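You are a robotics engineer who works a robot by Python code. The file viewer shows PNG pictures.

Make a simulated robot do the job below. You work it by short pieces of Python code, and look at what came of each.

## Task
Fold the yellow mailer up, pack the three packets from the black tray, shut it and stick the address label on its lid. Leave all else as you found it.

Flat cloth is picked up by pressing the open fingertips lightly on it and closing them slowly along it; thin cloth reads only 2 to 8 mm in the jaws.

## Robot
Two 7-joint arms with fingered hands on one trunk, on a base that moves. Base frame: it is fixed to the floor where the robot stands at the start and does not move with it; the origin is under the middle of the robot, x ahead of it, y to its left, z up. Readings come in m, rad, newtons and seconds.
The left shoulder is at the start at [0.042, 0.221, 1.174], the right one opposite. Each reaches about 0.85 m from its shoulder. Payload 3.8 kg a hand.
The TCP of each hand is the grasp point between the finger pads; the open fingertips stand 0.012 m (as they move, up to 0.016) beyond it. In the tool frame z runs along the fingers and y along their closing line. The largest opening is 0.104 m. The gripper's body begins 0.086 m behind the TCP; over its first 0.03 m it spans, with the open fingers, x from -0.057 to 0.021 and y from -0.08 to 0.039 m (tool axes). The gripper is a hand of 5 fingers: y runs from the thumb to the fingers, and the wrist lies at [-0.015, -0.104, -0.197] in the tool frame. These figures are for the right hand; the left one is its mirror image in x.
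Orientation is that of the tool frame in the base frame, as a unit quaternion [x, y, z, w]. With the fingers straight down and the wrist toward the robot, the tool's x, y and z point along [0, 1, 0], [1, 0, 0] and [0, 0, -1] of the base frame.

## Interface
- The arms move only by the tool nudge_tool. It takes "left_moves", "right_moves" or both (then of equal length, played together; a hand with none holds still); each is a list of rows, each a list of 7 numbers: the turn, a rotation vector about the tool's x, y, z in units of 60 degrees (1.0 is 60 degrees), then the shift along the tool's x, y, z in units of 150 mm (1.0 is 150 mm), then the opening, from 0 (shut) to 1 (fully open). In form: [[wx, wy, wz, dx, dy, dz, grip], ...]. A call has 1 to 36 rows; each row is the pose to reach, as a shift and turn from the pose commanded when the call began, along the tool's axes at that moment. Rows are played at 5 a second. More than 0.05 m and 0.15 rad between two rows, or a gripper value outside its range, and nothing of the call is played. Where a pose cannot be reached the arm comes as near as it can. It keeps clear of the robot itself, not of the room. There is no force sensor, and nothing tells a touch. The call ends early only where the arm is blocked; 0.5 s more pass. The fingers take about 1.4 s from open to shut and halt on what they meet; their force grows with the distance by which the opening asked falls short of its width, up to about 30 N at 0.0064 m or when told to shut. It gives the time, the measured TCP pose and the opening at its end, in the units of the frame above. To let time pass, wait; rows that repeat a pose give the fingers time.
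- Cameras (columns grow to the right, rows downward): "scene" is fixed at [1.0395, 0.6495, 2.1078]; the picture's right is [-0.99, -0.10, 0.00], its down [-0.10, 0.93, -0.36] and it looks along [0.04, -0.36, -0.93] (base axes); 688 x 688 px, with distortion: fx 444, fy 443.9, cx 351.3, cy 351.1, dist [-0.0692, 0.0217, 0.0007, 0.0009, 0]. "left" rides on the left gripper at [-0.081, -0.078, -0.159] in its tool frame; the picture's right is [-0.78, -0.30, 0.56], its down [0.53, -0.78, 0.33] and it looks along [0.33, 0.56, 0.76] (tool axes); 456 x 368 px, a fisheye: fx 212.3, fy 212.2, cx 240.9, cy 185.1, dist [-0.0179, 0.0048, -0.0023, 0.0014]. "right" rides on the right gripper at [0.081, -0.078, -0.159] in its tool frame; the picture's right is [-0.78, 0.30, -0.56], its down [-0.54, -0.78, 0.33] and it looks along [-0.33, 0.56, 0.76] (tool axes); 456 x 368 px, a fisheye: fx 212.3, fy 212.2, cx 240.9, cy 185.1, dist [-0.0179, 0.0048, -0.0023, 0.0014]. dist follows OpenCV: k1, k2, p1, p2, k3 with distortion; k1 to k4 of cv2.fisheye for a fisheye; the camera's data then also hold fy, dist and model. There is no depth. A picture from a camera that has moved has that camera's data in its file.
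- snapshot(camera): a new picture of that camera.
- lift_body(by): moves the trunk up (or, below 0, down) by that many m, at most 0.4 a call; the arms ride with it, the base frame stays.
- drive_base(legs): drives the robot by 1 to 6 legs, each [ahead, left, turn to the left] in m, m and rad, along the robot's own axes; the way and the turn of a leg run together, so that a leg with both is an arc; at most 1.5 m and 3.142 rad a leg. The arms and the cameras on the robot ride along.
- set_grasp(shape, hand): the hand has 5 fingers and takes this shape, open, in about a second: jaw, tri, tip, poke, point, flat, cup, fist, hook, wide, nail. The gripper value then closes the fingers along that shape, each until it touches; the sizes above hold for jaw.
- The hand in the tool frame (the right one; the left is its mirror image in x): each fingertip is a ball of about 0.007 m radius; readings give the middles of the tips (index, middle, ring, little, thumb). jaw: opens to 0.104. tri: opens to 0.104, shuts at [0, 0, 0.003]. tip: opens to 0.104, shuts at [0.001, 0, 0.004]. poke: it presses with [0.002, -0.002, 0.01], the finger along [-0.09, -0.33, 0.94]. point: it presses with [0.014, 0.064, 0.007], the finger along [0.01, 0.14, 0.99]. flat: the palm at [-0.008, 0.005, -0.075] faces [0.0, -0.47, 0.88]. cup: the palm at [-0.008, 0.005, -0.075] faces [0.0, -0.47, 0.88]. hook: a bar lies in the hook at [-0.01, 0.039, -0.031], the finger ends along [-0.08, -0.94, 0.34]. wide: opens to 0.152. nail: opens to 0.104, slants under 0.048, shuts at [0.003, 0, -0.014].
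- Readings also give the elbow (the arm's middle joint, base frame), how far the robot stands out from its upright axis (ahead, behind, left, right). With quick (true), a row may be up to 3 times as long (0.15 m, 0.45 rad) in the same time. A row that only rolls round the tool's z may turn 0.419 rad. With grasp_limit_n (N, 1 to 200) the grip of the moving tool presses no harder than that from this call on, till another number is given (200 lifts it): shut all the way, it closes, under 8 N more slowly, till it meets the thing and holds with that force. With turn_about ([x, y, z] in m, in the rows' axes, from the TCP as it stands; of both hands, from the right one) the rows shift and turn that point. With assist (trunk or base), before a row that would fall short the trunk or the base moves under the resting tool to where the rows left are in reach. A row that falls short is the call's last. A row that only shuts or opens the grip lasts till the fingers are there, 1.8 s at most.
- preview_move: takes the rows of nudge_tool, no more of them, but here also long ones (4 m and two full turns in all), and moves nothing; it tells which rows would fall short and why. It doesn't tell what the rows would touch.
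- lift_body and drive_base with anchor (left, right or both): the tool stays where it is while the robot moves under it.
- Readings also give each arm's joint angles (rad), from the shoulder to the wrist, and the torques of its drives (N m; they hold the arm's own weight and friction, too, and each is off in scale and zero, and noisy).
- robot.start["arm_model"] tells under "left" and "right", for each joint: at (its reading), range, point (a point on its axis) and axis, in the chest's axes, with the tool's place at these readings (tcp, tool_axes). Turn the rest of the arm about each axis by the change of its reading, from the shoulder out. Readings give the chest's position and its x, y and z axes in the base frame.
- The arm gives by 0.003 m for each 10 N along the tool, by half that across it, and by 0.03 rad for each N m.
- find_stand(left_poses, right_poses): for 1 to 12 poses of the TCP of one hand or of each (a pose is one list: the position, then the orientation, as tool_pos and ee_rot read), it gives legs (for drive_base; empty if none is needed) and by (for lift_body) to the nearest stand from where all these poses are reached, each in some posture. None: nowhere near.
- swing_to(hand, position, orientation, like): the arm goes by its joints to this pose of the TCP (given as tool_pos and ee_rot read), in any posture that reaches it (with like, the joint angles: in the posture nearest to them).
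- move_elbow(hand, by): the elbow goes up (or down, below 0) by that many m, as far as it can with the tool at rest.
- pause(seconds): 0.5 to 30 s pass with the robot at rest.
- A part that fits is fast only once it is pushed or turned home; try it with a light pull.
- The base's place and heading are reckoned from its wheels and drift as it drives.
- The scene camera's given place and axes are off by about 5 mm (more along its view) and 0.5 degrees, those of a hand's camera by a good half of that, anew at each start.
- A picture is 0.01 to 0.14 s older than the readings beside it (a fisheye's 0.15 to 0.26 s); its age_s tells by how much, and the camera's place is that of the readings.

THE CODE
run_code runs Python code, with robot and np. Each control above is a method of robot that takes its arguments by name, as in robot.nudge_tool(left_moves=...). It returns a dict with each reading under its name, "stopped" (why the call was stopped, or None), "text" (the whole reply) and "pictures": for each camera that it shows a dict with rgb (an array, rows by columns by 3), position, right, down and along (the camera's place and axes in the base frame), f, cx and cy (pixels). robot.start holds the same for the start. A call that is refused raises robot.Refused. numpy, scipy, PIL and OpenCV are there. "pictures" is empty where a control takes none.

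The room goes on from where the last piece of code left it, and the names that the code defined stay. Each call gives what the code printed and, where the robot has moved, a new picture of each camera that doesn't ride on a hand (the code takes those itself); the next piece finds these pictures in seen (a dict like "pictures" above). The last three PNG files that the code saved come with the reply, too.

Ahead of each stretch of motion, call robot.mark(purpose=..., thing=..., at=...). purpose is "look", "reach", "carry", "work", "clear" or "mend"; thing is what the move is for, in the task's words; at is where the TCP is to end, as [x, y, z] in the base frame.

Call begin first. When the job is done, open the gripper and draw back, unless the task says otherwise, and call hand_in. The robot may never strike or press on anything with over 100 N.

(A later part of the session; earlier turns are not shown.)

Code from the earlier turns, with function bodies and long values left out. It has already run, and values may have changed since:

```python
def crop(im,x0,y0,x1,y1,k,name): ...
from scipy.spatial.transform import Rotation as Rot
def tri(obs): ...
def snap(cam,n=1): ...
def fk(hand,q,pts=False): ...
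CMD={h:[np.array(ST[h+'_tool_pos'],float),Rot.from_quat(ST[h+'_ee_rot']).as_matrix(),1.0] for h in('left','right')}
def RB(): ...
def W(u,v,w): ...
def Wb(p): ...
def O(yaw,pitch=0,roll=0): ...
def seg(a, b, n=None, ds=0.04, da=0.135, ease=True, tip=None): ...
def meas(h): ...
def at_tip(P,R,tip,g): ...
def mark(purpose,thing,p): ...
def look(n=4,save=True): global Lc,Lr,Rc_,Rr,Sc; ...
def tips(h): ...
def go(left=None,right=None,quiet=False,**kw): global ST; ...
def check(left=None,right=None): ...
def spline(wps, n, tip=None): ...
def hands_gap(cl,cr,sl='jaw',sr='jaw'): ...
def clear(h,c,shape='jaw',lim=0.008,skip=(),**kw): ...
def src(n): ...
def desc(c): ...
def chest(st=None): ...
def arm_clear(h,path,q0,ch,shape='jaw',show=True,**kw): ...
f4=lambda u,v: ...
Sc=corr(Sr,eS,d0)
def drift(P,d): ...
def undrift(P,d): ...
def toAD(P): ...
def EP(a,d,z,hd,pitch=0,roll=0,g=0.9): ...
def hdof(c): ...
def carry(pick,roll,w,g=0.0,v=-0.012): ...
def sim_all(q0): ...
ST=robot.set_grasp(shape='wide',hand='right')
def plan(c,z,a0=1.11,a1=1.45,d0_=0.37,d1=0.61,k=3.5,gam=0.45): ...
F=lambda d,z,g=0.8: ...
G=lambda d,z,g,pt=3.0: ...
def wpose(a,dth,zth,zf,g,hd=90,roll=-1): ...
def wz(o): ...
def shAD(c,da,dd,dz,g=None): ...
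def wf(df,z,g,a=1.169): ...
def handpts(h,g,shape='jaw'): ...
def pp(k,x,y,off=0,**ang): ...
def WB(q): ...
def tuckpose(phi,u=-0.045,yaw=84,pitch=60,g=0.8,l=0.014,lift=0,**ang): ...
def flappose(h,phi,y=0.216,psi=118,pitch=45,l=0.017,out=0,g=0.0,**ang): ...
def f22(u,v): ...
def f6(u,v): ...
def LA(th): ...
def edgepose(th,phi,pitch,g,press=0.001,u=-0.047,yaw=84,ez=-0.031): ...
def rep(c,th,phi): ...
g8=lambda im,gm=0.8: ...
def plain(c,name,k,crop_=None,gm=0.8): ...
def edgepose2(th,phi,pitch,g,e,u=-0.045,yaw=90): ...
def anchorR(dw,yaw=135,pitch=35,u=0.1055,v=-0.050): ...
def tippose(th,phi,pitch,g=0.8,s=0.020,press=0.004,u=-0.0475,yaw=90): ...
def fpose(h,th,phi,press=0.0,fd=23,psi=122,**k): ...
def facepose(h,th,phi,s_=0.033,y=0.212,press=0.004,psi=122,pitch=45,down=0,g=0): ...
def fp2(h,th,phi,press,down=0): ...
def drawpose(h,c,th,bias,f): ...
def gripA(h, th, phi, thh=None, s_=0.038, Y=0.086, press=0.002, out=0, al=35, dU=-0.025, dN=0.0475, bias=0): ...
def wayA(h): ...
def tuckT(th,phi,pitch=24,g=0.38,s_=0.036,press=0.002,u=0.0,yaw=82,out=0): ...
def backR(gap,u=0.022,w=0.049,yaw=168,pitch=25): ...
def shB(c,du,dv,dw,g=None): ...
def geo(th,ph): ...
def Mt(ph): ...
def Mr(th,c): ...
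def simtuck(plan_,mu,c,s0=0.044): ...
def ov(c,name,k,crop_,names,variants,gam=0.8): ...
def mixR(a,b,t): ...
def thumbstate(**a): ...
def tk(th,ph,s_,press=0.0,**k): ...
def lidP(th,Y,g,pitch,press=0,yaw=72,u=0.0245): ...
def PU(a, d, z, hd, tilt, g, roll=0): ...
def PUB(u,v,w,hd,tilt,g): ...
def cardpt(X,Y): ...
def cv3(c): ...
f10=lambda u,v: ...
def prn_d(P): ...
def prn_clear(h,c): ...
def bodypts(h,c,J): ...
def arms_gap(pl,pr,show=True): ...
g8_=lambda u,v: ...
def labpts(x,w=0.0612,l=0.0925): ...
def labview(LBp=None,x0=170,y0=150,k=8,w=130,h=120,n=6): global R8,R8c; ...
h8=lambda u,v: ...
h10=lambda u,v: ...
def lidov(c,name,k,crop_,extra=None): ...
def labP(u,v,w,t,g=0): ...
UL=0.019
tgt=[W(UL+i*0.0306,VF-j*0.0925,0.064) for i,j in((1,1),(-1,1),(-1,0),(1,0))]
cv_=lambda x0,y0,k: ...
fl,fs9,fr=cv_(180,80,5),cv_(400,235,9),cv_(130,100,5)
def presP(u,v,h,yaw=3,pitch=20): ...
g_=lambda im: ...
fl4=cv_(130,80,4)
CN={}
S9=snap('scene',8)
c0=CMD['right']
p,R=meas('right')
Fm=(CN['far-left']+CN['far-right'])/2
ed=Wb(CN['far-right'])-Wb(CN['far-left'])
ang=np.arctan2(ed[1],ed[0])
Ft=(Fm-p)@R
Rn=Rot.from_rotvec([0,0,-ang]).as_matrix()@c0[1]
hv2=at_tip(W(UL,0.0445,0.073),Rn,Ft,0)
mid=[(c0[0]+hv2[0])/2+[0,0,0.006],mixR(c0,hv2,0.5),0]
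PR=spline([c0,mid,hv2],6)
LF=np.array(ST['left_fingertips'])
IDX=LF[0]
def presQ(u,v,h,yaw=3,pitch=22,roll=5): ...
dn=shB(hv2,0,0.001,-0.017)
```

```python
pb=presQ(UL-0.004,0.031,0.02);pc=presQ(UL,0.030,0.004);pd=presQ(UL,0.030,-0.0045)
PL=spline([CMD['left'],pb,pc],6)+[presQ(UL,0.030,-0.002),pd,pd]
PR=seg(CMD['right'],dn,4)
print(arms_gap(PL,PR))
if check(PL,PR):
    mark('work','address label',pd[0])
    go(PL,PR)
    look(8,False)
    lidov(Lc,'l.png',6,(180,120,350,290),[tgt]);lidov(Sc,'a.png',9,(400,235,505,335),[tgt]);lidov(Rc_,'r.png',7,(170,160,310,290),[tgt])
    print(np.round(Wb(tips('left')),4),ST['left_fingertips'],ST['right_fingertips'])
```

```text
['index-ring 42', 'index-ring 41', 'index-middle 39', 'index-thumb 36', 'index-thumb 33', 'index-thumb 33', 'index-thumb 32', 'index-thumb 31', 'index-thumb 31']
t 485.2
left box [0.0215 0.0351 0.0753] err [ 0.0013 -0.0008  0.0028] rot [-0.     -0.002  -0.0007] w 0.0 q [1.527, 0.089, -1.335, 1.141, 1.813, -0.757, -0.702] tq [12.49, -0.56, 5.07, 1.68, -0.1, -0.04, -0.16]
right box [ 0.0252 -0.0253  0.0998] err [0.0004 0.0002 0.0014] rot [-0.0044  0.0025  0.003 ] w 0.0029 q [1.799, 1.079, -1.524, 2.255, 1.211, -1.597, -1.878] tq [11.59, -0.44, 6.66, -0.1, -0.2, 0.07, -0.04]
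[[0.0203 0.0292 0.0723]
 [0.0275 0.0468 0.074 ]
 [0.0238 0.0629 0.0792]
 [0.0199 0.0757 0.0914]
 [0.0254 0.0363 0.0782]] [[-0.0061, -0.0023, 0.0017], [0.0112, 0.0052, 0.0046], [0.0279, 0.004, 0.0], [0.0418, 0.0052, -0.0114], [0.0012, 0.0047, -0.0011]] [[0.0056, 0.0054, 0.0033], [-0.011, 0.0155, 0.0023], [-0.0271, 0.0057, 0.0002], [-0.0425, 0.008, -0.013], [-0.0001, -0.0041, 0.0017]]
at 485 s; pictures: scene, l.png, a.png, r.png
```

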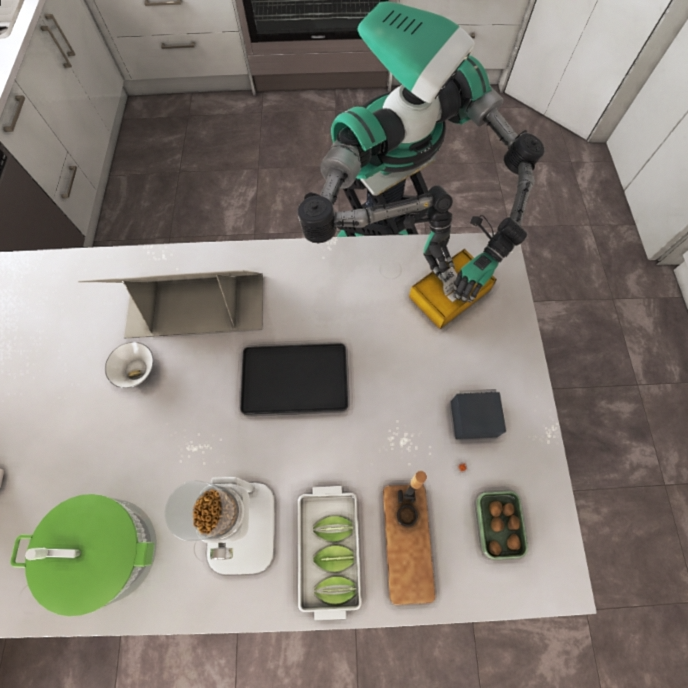

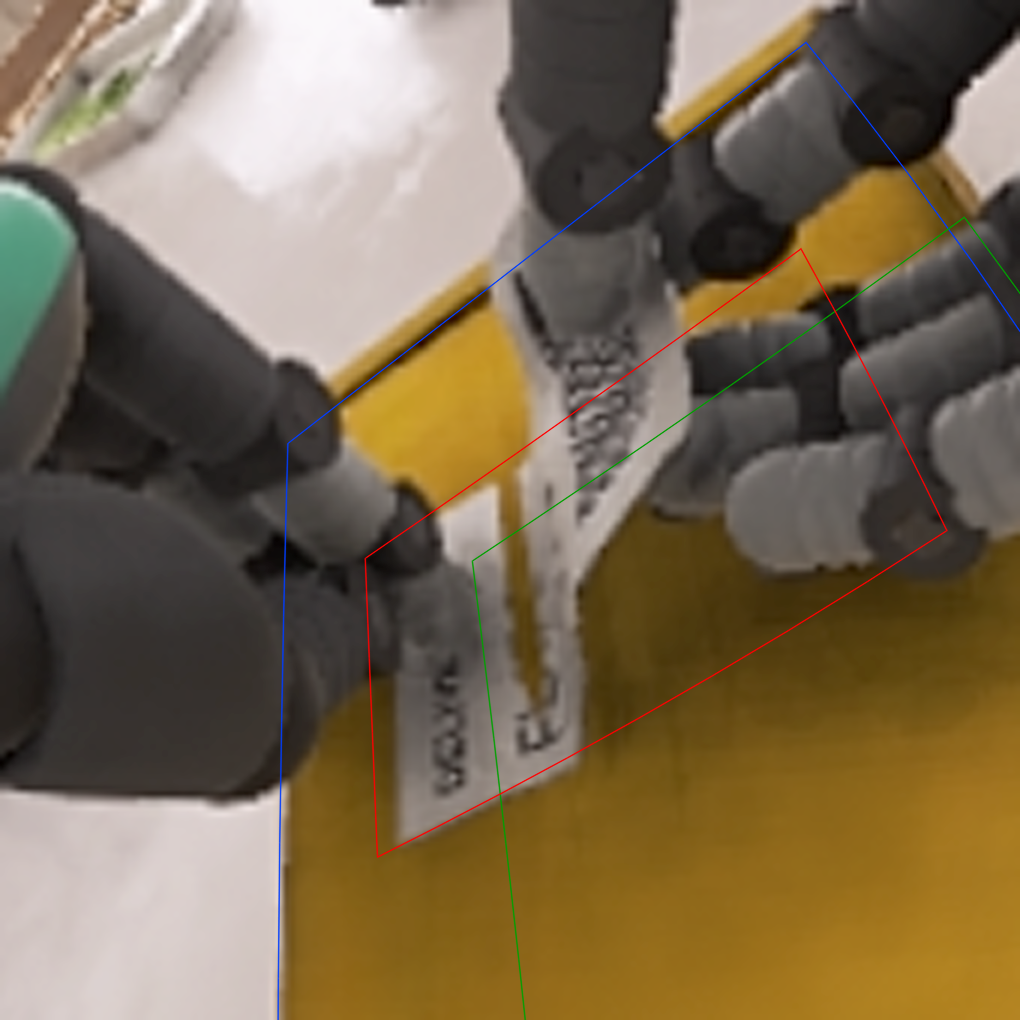

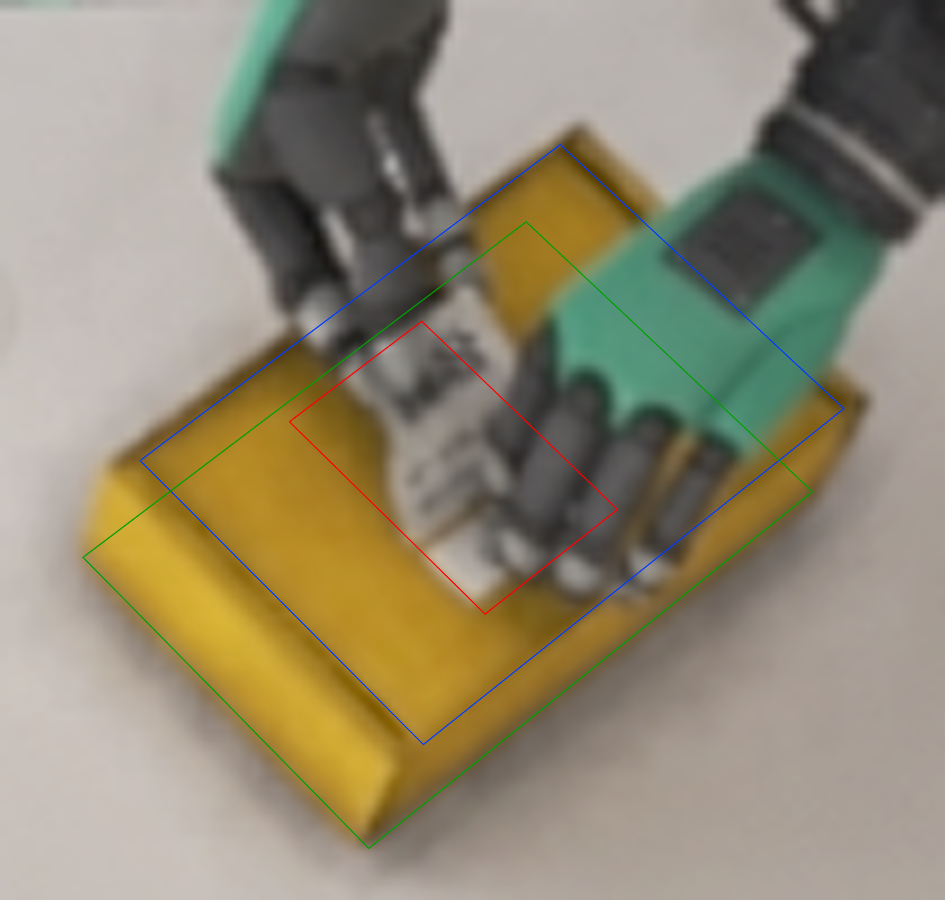

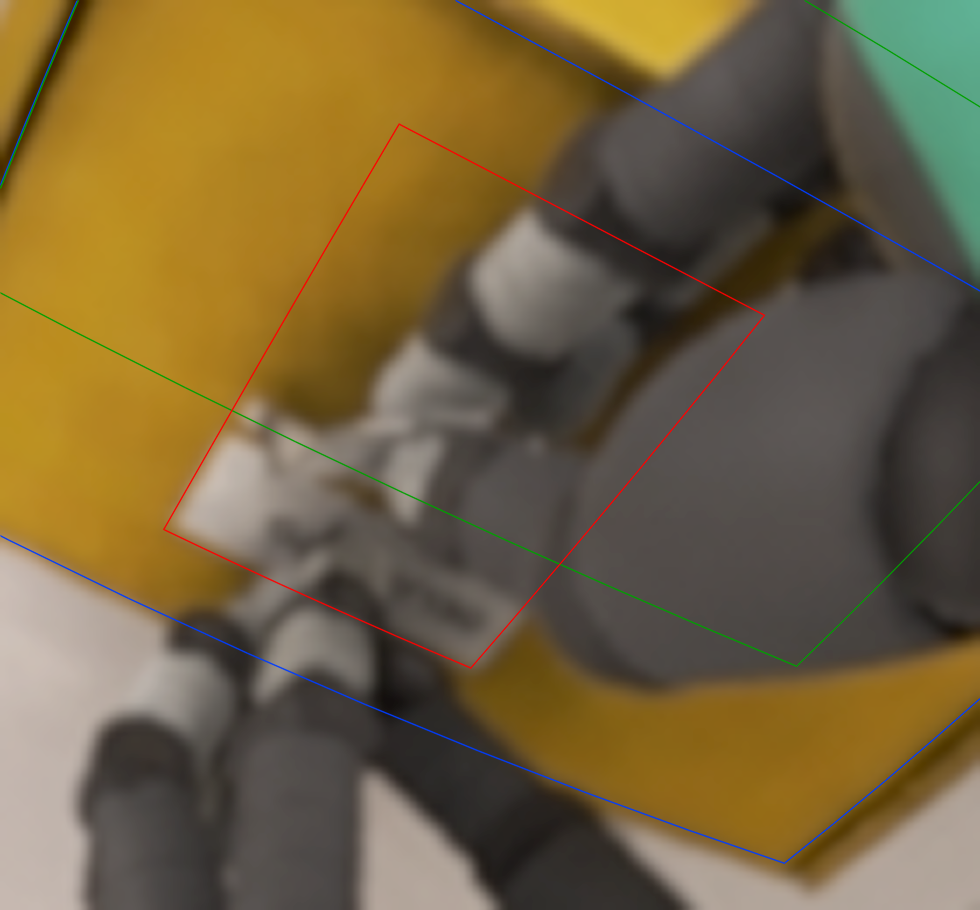

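```python
c0=CMD['right'];pe=presQ(UL,0.030,-0.007)
r1=shB(c0,0,-0.001,0.004,0.07);r2=shB(c0,0,-0.005,0.007,0.13);r3=shB(c0,0,-0.012,0.008,0.15);r4=shB(c0,0,-0.018,0.008,0.15)
for c in(r1,r2,r3,r4): print(clear('right',c,lim=0.015))
mark('clear','address label',r4[0])
go([pe],[r1,r2,r3,r4])
look(8,False)
lidov(Lc,'l.png',6,(180,120,350,290),[tgt]);lidov(Sc,'a.png',9,(400,235,505,335),[tgt]);lidov(Rc_,'r.png',7,(170,160,310,290),[tgt])
print(np.round(Wb(tips('left')),4),ST['left_fingertips'],ST['right_fingertips'])
```

```text
['middle-front(in) 8', 'ring-front(in) 13', 'middle-lid(out) 9', 'ring-lid(out) 13', 'middle-tuck(out) 9', 'ring-tuck(out) 14']
['middle-front(in) 9', 'ring-front(in) 14', 'middle-lid(out) 10', 'ring-lid(out) 13', 'middle-tuck(out) 10', 'ring-tuck(out) 14']
['middle-front(out) 9', 'ring-front(in) 13', 'middle-lid(out) 10', 'ring-lid(out) 13', 'middle-tuck(out) 10', 'ring-tuck(out) 14']
['middle-front(out) 9', 'ring-front(in) 13', 'middle-lid(out) 10', 'ring-lid(out) 13', 'middle-tuck(out) 10', 'ring-tuck(out) 13']
t 486.5
left box [0.022  0.0337 0.0757] err [ 0.0018 -0.0022  0.0057] rot [-0.0051 -0.0041 -0.0037] w 0.0 q [1.525, 0.089, -1.333, 1.145, 1.815, -0.756, -0.698] tq [12.34, 1.39, 4.0, -0.23, -1.0, -0.13, -0.31]
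right box [ 0.0249 -0.0418  0.1054] err [ 0.0001  0.0018 -0.001 ] rot [-0.0005  0.0005  0.0031] w 0.027 q [1.81, 1.112, -1.503, 2.313, 1.232, -1.62, -1.861] tq [11.44, 0.09, 6.73, 0.48, 0.05, -0.64, 0.09]
[[0.0219 0.0262 0.0724]
 [0.028  0.0454 0.0743]
 [0.0243 0.0615 0.0795]
 [0.0205 0.0743 0.0916]
 [0.0258 0.0349 0.0786]] [[-0.0077, -0.0014, 0.0023], [0.0112, 0.0052, 0.0046], [0.0279, 0.004, 0.0], [0.0418, 0.0052, -0.0114], [0.0012, 0.0047, -0.0011]] [[0.0044, 0.0243, 0.0029], [-0.0115, 0.024, 0.0035], [-0.0279, 0.0192, 0.0001], [-0.0431, 0.0198, -0.0129], [-0.0004, -0.0178, 0.0028]]
at 487 s; pictures: scene, l.png, a.png, r.png
```

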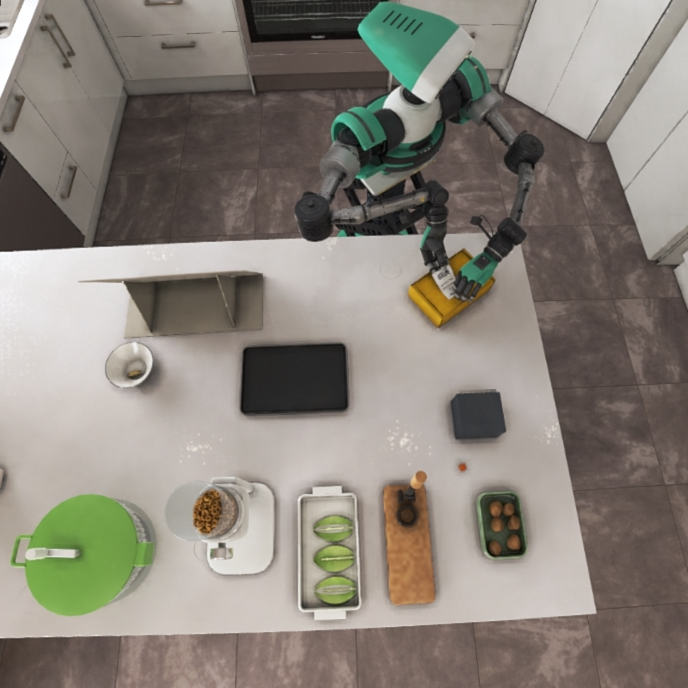

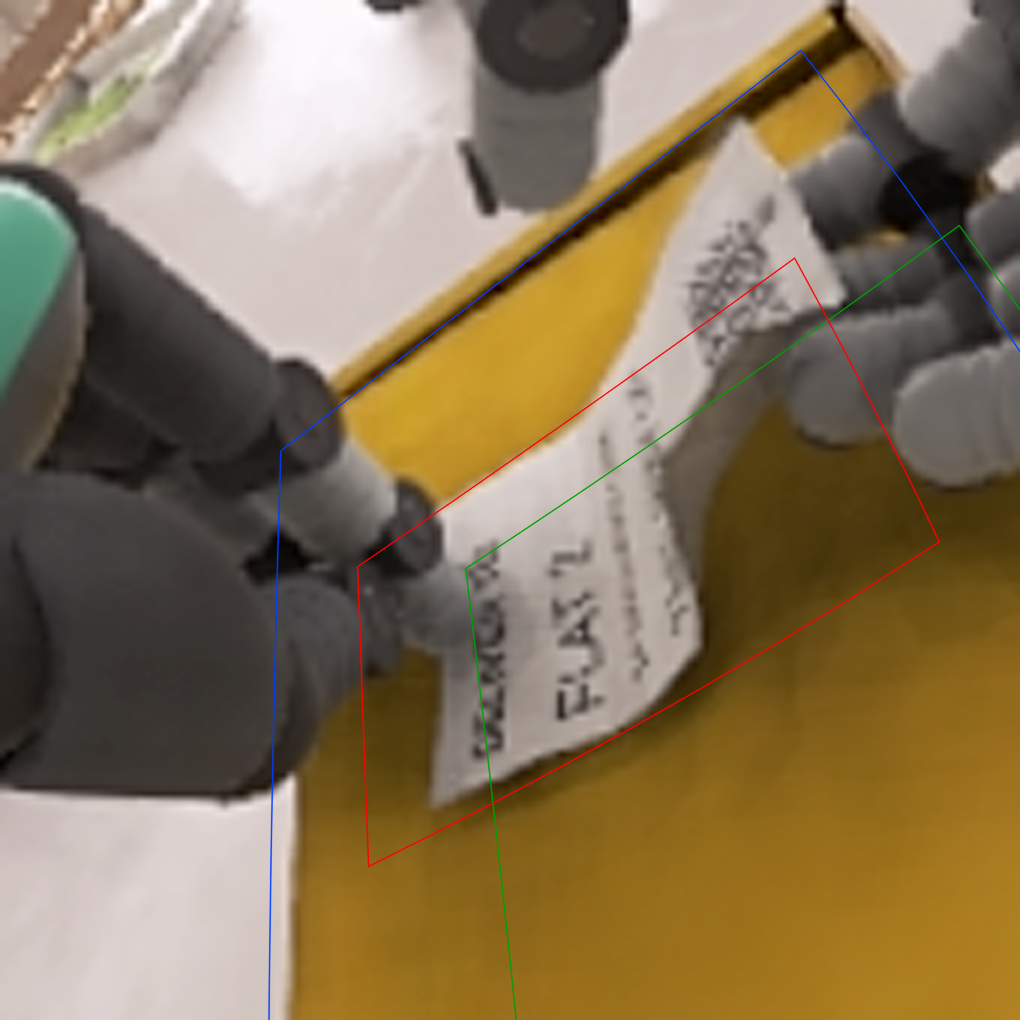

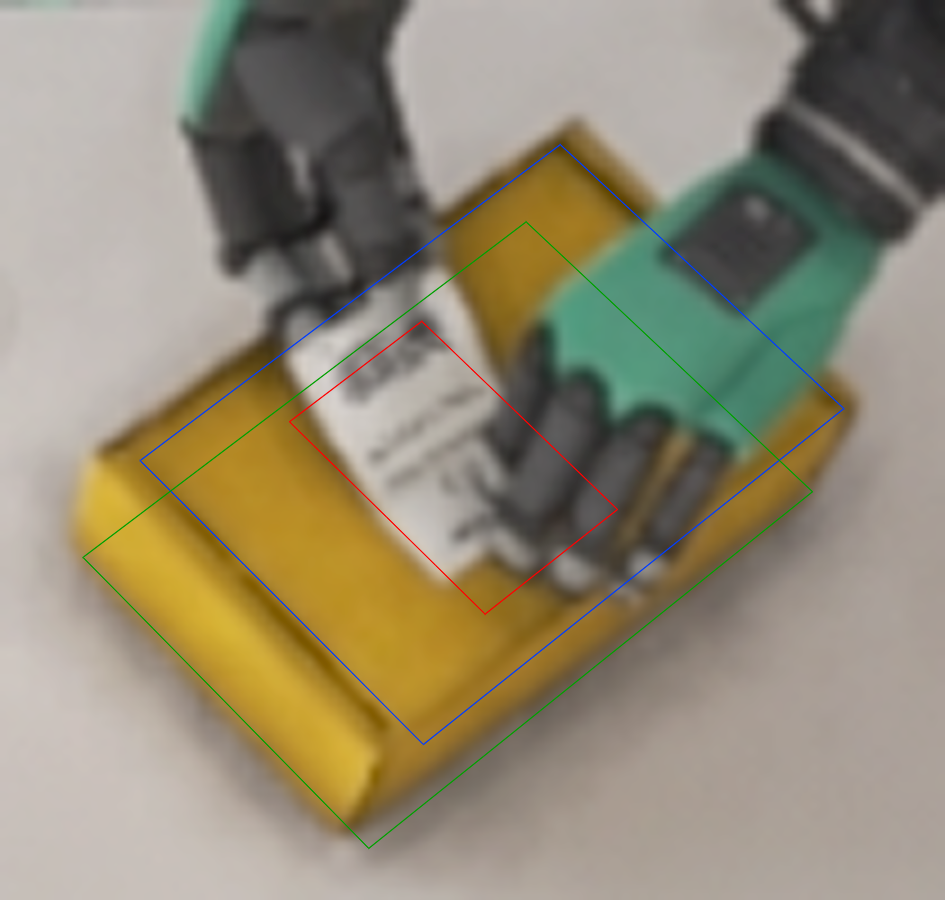

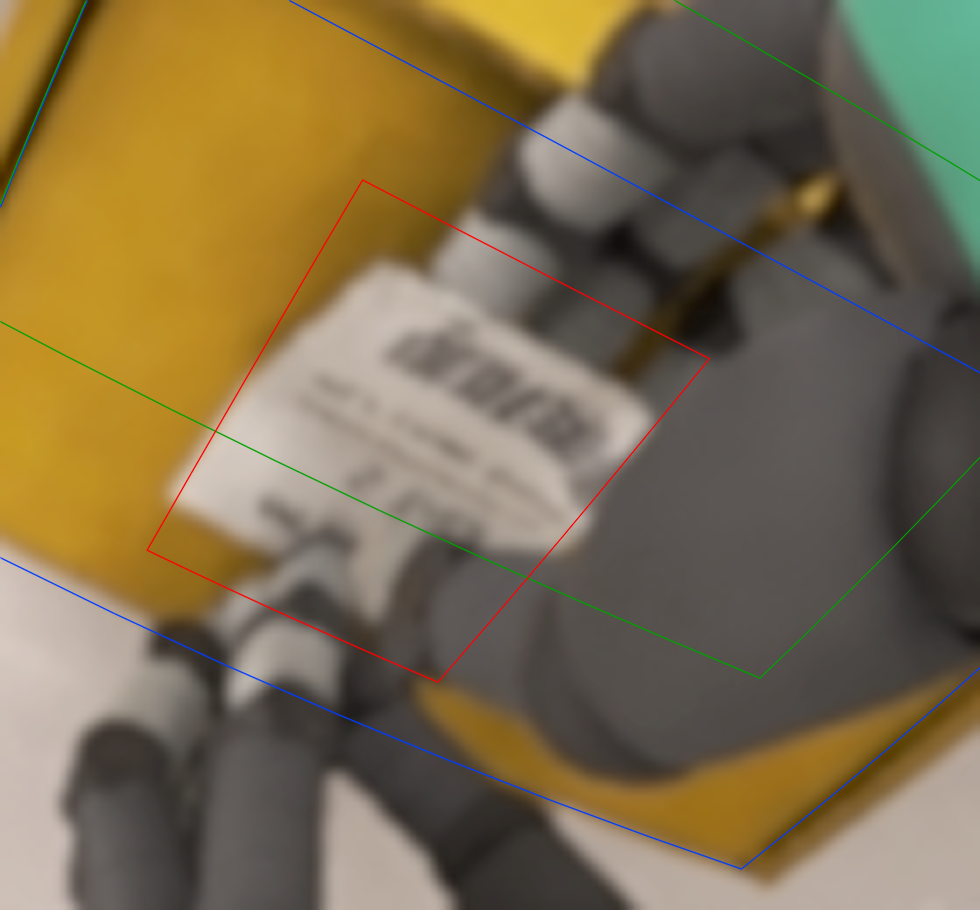

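```python
L9=snap('left',12);R9=snap('right',12)
crop((255*(L9['rgb']/255.)**0.65).astype(np.uint8),235,130,345,265,8,'l.png');crop((255*(R9['rgb']/255.)**0.65).astype(np.uint8),185,175,285,265,10,'r.png')
def jac(h,q):
    cp,cR=chest();T,Rt,P,A=fk(h,np.array(q),True);return (np.cross(A,T-P)@cR.T)@RB()   # rows: joints, columns u v w
Jl=jac('left',ST['left_joint angles']);Jr=jac('right',ST['right_joint angles'])
wt=np.array([1,1,1,1,4,4,4.])
dl=np.array(ST['left_joint torques'])-np.array([12.49,-0.56,5.07,1.68,-0.1,-0.04,-0.16]);dr=np.array(ST['right_joint torques'])-np.array([10.84,-0.16,6.75,-1.03,-0.48,0.17,-0.1])
print('left extra force on world',np.linalg.lstsq(Jl*wt[:,None],dl*wt,rcond=None)[0],'right',np.linalg.lstsq(Jr*wt[:,None],dr*wt,rcond=None)[0])
print(np.round(Wb(tips('right')),4))
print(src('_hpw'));
for g in(0.15,0.5,0.68,1.0):
    nm,P,r=handpts('right',g);print(g,np.round(P[nm=='middle'][::2],3).tolist())
```

```text
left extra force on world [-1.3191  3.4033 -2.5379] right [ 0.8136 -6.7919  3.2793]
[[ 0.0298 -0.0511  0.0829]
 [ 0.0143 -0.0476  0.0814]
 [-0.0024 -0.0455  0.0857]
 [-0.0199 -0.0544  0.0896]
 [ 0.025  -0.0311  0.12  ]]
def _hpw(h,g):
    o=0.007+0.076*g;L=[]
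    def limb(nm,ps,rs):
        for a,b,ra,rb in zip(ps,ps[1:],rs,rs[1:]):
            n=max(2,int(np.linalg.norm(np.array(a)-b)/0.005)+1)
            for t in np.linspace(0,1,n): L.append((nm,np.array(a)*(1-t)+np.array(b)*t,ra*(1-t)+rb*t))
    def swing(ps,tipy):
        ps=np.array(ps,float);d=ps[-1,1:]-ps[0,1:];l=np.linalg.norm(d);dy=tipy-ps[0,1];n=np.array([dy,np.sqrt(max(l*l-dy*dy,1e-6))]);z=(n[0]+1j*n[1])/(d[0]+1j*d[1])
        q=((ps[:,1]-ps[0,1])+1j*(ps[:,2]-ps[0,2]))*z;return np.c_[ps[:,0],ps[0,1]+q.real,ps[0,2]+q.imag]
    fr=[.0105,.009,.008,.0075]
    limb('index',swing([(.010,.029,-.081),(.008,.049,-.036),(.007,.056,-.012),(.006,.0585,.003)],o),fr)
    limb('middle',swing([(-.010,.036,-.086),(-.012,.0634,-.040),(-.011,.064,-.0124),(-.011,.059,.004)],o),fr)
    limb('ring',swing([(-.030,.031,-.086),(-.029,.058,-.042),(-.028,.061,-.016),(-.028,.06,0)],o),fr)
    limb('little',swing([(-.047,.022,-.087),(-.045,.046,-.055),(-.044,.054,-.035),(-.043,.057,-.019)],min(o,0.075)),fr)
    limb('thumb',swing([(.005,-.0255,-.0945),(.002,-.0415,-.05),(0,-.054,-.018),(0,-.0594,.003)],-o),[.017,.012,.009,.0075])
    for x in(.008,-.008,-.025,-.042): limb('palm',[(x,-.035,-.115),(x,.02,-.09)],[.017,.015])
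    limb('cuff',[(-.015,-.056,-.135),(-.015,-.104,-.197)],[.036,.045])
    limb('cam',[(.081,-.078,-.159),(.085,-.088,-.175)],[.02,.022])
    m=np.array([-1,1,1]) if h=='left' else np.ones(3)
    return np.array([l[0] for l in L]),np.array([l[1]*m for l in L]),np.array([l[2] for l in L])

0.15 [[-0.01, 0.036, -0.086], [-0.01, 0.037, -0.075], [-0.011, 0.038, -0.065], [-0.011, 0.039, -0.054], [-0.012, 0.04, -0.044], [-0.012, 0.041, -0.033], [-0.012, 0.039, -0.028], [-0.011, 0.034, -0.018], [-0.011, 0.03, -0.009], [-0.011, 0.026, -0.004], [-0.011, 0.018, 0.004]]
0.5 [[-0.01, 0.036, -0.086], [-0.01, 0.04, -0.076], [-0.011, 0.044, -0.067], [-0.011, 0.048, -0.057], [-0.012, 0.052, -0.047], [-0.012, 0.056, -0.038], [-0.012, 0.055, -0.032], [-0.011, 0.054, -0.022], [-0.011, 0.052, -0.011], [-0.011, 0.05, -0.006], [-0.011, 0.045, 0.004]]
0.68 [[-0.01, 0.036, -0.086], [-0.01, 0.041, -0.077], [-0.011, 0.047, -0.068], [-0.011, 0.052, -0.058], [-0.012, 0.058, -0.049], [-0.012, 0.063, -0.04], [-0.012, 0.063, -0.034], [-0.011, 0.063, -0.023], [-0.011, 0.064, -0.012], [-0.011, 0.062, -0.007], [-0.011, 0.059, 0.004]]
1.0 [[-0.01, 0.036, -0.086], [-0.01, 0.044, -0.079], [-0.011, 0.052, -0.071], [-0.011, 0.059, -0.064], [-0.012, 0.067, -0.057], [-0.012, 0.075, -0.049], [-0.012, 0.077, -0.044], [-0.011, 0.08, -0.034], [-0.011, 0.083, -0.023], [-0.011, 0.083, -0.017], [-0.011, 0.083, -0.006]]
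at 487 s; pictures: l.png, r.png
```

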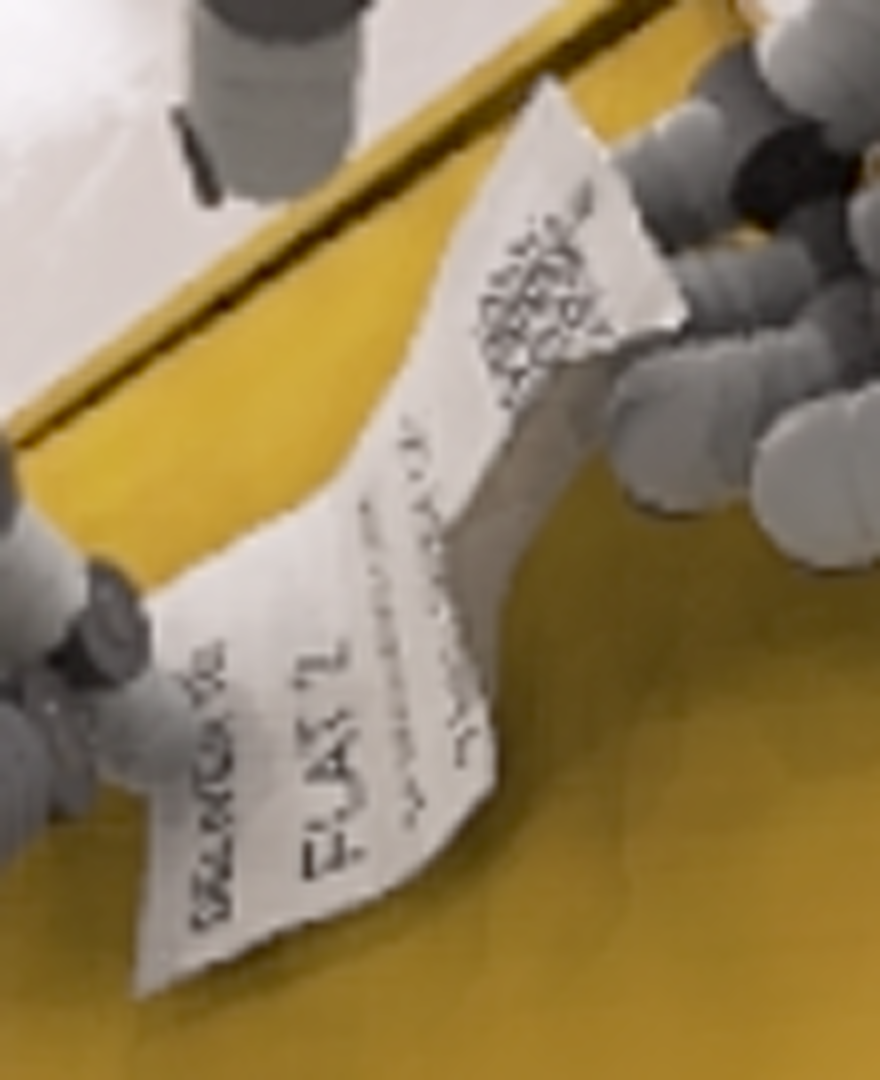

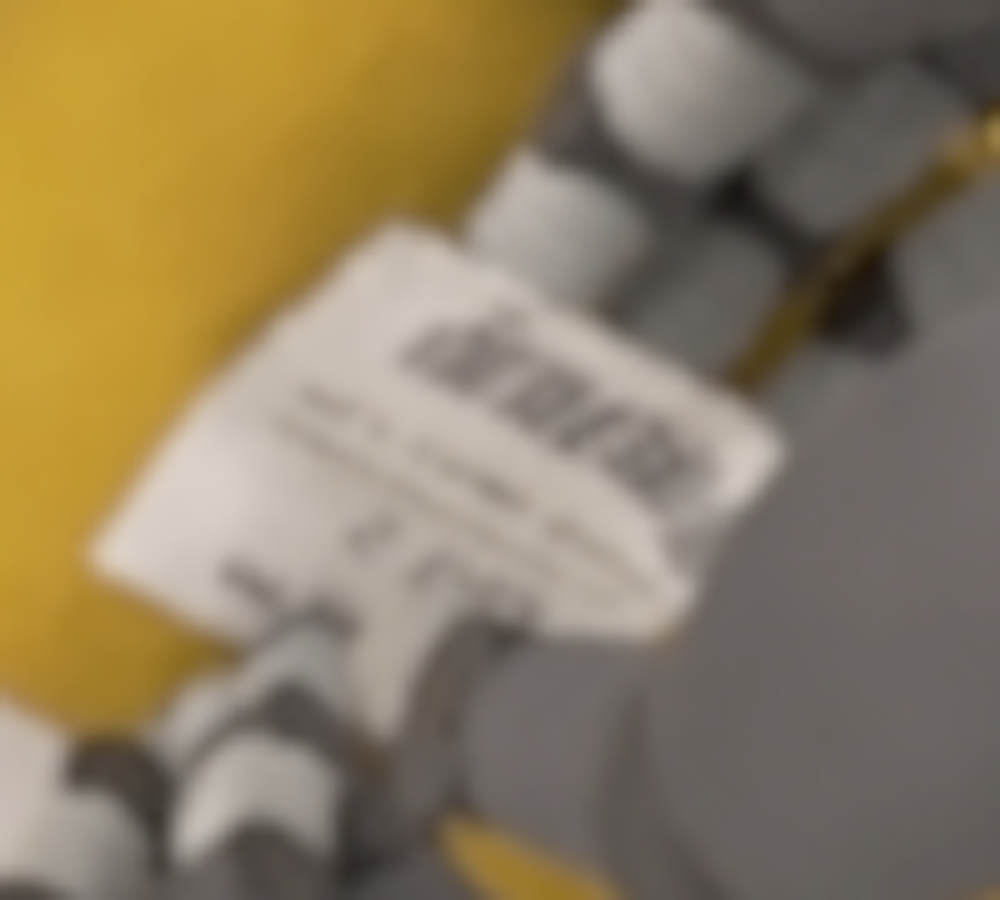

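```python
def tipR(g): return np.array([0.006,0.007+0.076*g,0.0035 if g<=0.68 else 0.0035-0.012*((g-0.68)/0.32)**1.5])
c0=CMD['right'];print(np.round(Wb(c0[0]+c0[1]@tipR(0.15)),4))
def peelP(u,v,w,g,dt,roll=0):
    R=RB()@Rot.from_euler('y',roll,degrees=True).as_matrix()@Rot.from_euler('x',-dt,degrees=True).as_matrix()@RB().T@c0[1]
    return at_tip(W(u,v,w),R,tipR(g),g)
for g,dt in((0.68,10),(0.68,20),(0.85,8),(0.85,15),(1,5),(1,12)):
    c=peelP(0.030,-0.046,0.079,g,dt);print(g,dt,desc(c),hands_gap(CMD['left'],c),arms_gap([CMD['left']],seg(c0,c,5))[-1],clear('right',c,lim=0.012))
```

```text
[ 0.0314 -0.05    0.089 ]
0.68 10 (array([ 0.0234, -0.0123,  0.1271]), 'yaw -99 pitch -53 g 0.68') middle-thumb -3 middle-thumb -3 ['index-lid(out) 7', 'middle-lid(out) 5', 'ring-lid(out) 4', 'middle-tuck(in) 10']
0.68 20 (array([ 0.0234, -0.0045,  0.1205]), 'yaw -98 pitch -43 g 0.68') middle-thumb -15 middle-thumb -15 ['index-lid(out) 7', 'middle-lid(out) 4', 'ring-lid(out) 4', 'middle-tuck(in) 12']
0.85 8 (array([ 0.0244, -0.0029,  0.1362]), 'yaw -100 pitch -55 g 0.85') middle-thumb 14 middle-thumb 14 ['index-lid(out) 8', 'middle-lid(out) 4', 'ring-lid(out) 5', 'middle-tuck(in) 12']
0.85 15 (array([0.0244, 0.0038, 0.1305]), 'yaw -99 pitch -48 g 0.85') middle-thumb 6 middle-thumb 6 ['index-lid(out) 8', 'middle-lid(out) 4', 'ring-lid(out) 5']
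1 5 (array([0.0258, 0.0062, 0.1442]), 'yaw -100 pitch -58 g 1.00') palm-thumb 36 palm-thumb 36 ['index-lid(out) 8', 'middle-lid(out) 4', 'ring-lid(out) 5']
1 12 (array([0.0258, 0.0138, 0.1374]), 'yaw -99 pitch -51 g 1.00') palm-thumb 26 palm-thumb 26 ['index-lid(out) 8', 'middle-lid(out) 3', 'ring-lid(out) 5']
at 487 s; pictures: none, as the robot has not moved
```

```python
gs=np.r_[0.17,np.linspace(0.24,1,11)];ws=np.interp(gs,[0.17,0.5,1],[0.087,0.087,0.083])
PR=[peelP(0.031,-0.047,w_,g,0,roll=5*min(1,(g-0.17)/0.3)) for g,w_ in zip(gs,ws)]
gaps=[hands_gap(CMD['left'],c) for c in PR];print(gaps);print([clear('right',c,lim=0.009) for c in PR])
arm_clear('right',PR,ST['right_joint angles'],chest());ok=check(None,PR);print(ok)
```

```text
['index-thumb 33', 'index-thumb 27', 'index-thumb 21', 'index-thumb 15', 'index-thumb 12', 'index-thumb 13', 'palm-thumb 17', 'palm-thumb 22', 'palm-thumb 29', 'middle-thumb 36', 'middle-thumb 43', 'cam-palm 49']
[['middle-front(in) 8', 'middle-lid(out) 8', 'middle-tuck(out) 9'], [], [], [], [], [], [], [], [], [], [], []]
{'arm-table': '191 elbow@0', 'arm-card': '154 elbow@4', 'hand-card': '406 cam@4', 'arm-box': '176 wrist@0', 'hand-box': '8 middle@0'} Jmargin 0.21 J4@0 err 0.0000 elbow end [1.19 0.13 1.17] q [ 1.86  1.08 -1.43  2.12  1.36 -1.6  -1.99]
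True
at 487 s; pictures: scene
```

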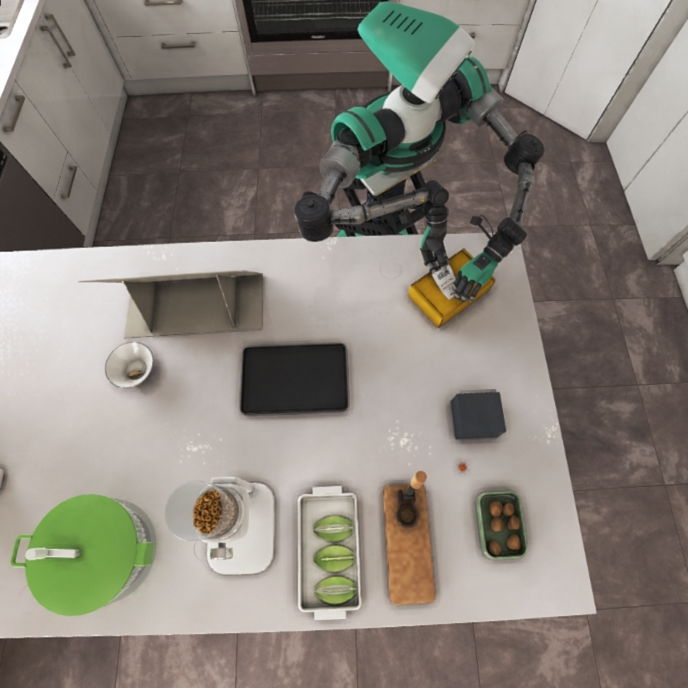

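```python
mark('mend','address label',PR[-1][0])
go(None,PR)
def lablook():
    look(8,False)
    lidov(Lc,'l.png',6,(180,120,350,290),[tgt]);lidov(Sc,'a.png',9,(400,235,505,335),[tgt]);lidov(Rc_,'r.png',6,(140,90,310,250),[tgt])
    print(np.round(Wb(tips('left')),4),np.round(Wb(tips('right')),4),ST['left_fingertips'],ST['right_fingertips'])
lablook()
```

```text
t 490.1
left box [0.0217 0.0338 0.0757] err [ 0.0016 -0.0021  0.0057] rot [-0.     -0.002  -0.0007] w 0.0 q [1.525, 0.089, -1.333, 1.143, 1.813, -0.756, -0.7] tq [12.88, 0.83, 3.86, 0.63, -0.62, -0.22, -0.2]
right box [0.0322 0.0004 0.1532] err [-0.0007  0.0011  0.0006] rot [-0.0013  0.0018  0.0006] w 0.152 q [1.85, 1.07, -1.412, 2.117, 1.356, -1.602, -1.991] tq [11.83, -1.41, 7.06, -1.27, -0.41, 0.21, 0.0]
[[0.0217 0.0263 0.0724]
 [0.0277 0.0455 0.0744]
 [0.024  0.0616 0.0796]
 [0.0202 0.0743 0.0918]
 [0.026  0.035  0.0795]] [[ 0.0289 -0.0527  0.0872]
 [ 0.0123 -0.0471  0.0851]
 [-0.0043 -0.0472  0.0879]
 [-0.0242 -0.0578  0.1022]
 [ 0.0363  0.0251  0.2348]] [[-0.0077, -0.0014, 0.0023], [0.0112, 0.0052, 0.0046], [0.0279, 0.004, 0.0], [0.0418, 0.0052, -0.0114], [0.0013, 0.0054, -0.0018]] [[0.006, 0.083, -0.0162], [-0.0114, 0.0836, -0.013], [-0.0277, 0.0825, -0.0171], [-0.0453, 0.0762, -0.0362], [0.0, -0.0839, -0.0157]]
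at 490 s; pictures: scene, l.png, a.png, r.png
```

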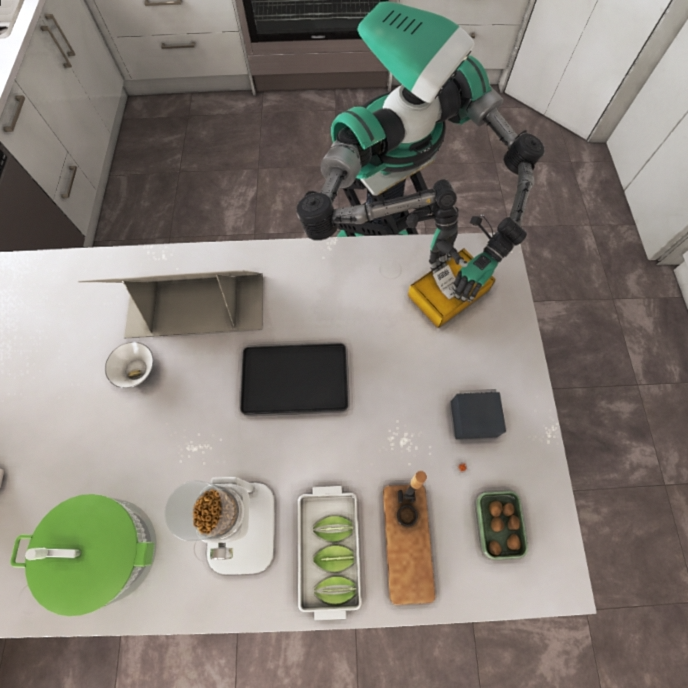

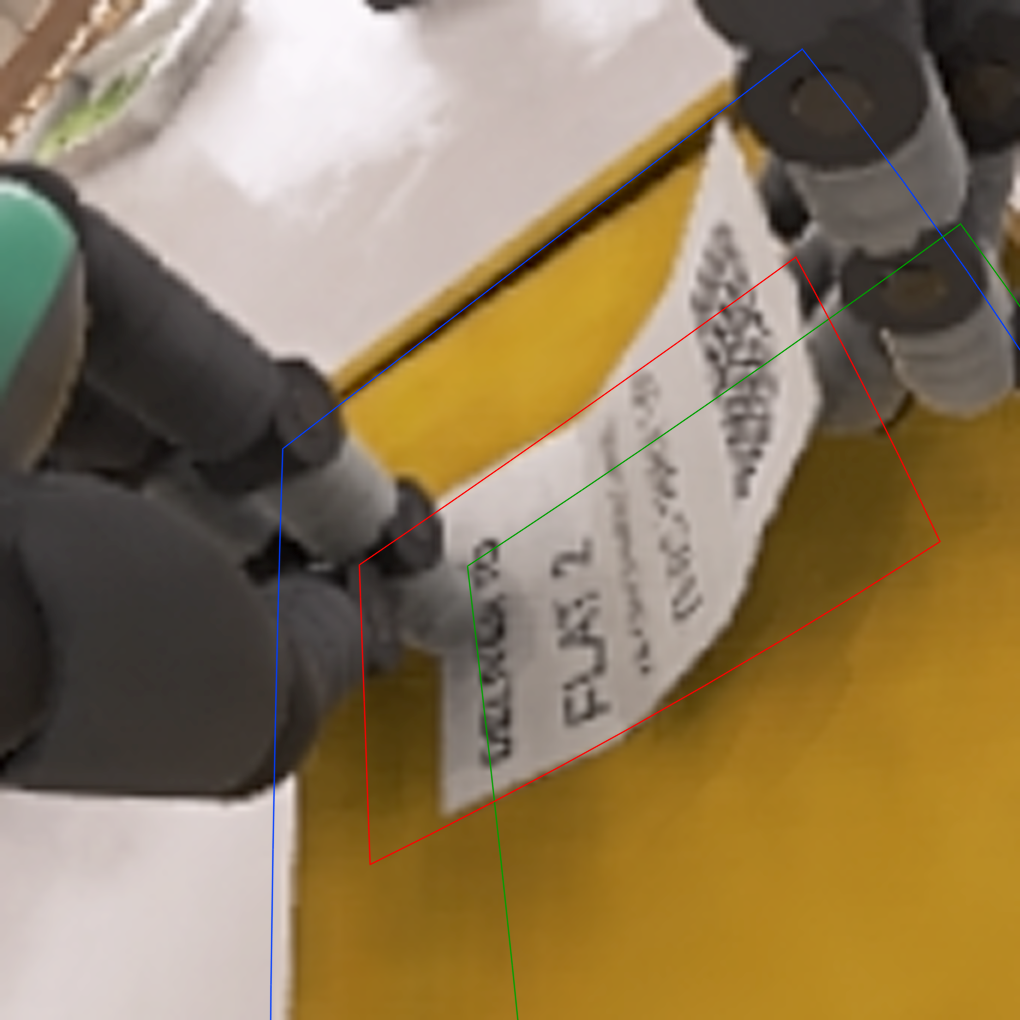

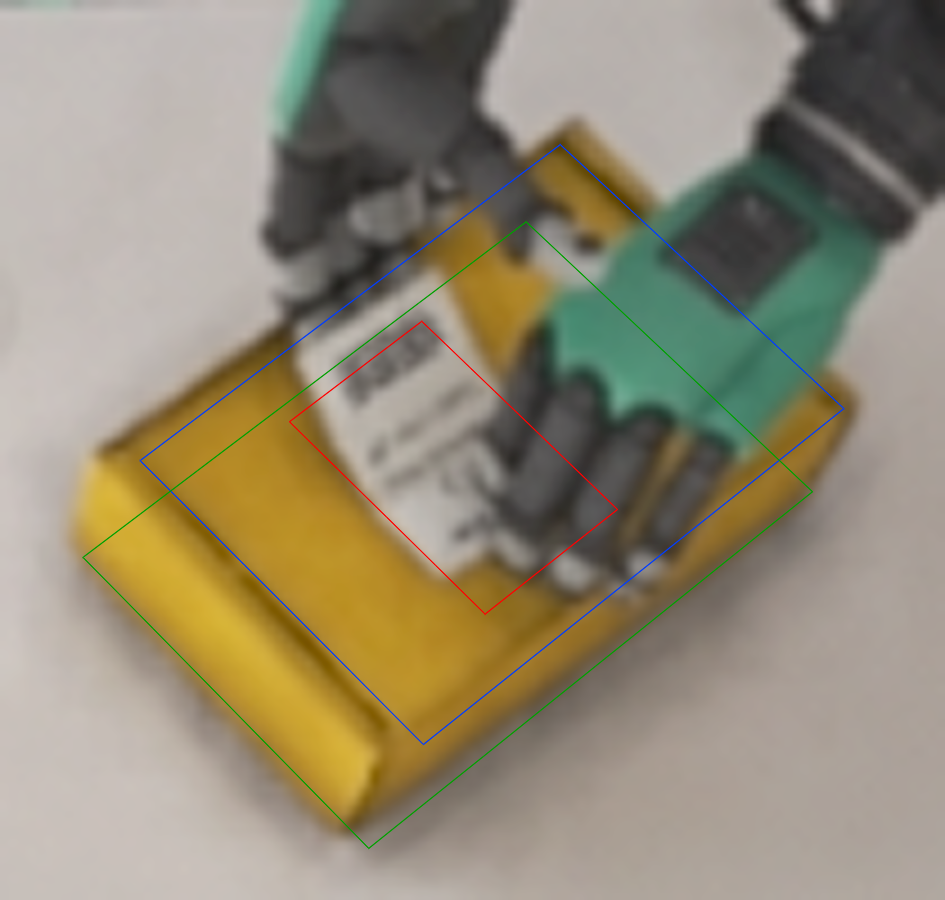

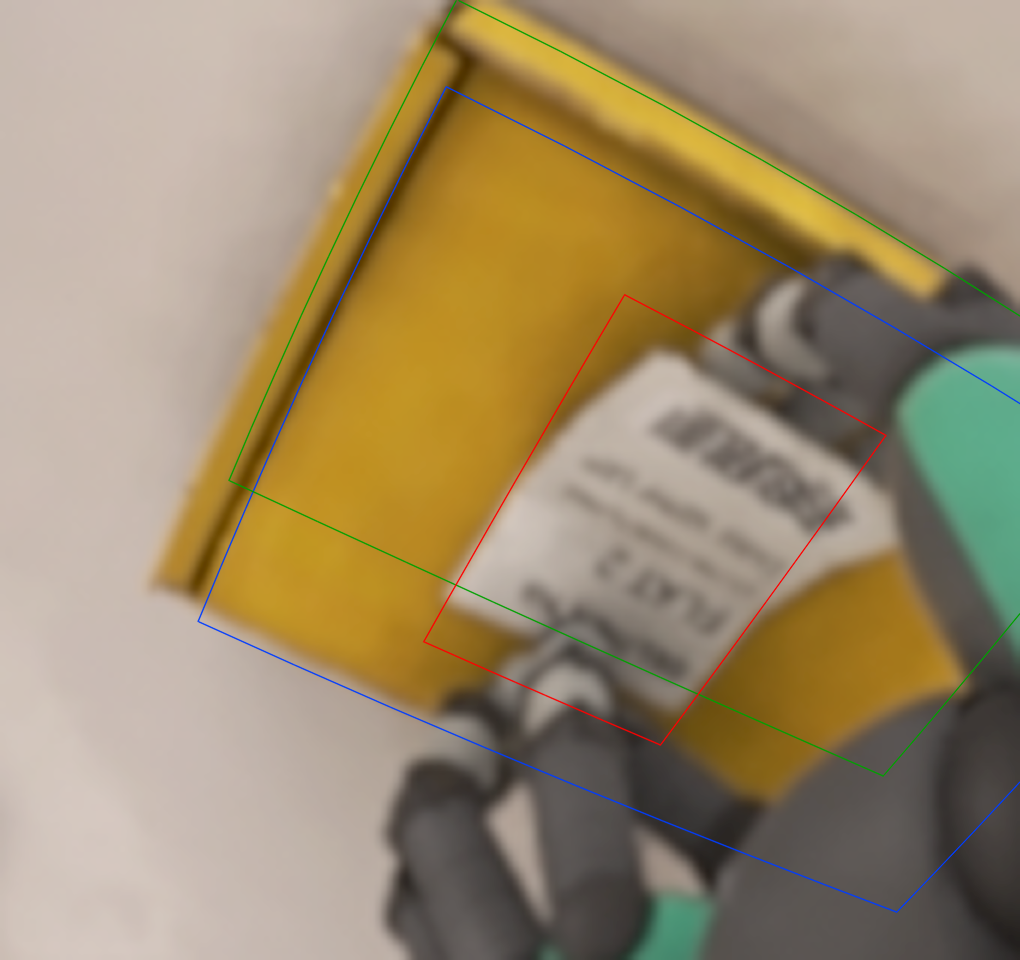

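```python
c1=CMD['right'];PR=[shB(c1,0,-0.003,-0.002),shB(c1,0,-0.007,-0.004),shB(c1,0,-0.010,-0.005)]
mark('clear','address label',PR[-1][0])
go(None,PR);lablook()
```

```text
t 491.2
left box [0.0217 0.0338 0.0757] err [ 0.0016 -0.0021  0.0057] rot [-0.     -0.002  -0.0007] w 0.0 q [1.525, 0.089, -1.333, 1.143, 1.815, -0.756, -0.7] tq [12.4, 0.4, 3.66, 0.87, -0.61, -0.25, -0.24]
right box [ 0.0341 -0.0094  0.1478] err [0.0012 0.0013 0.0002] rot [ 0.0007  0.0019 -0.0013] w 0.1521 q [1.841, 1.096, -1.41, 2.157, 1.353, -1.599, -1.976] tq [11.43, -0.53, 6.92, -0.87, -0.38, 0.27, -0.08]
[[0.0217 0.0263 0.0724]
 [0.0277 0.0455 0.0744]
 [0.024  0.0616 0.0796]
 [0.0202 0.0743 0.0918]
 [0.026  0.035  0.0795]] [[ 0.0307 -0.0624  0.0817]
 [ 0.0141 -0.0567  0.0796]
 [-0.004  -0.0566  0.081 ]
 [-0.0225 -0.0674  0.0967]
 [ 0.0382  0.0151  0.2295]] [[-0.0077, -0.0014, 0.0023], [0.0112, 0.0052, 0.0046], [0.0279, 0.004, 0.0], [0.0418, 0.0052, -0.0114], [0.0013, 0.0054, -0.0018]] [[0.006, 0.083, -0.0162], [-0.0114, 0.0836, -0.013], [-0.0292, 0.0838, -0.0165], [-0.0453, 0.0762, -0.0362], [0.0, -0.0839, -0.0157]]
at 491 s; pictures: scene, l.png, a.png, r.png
```

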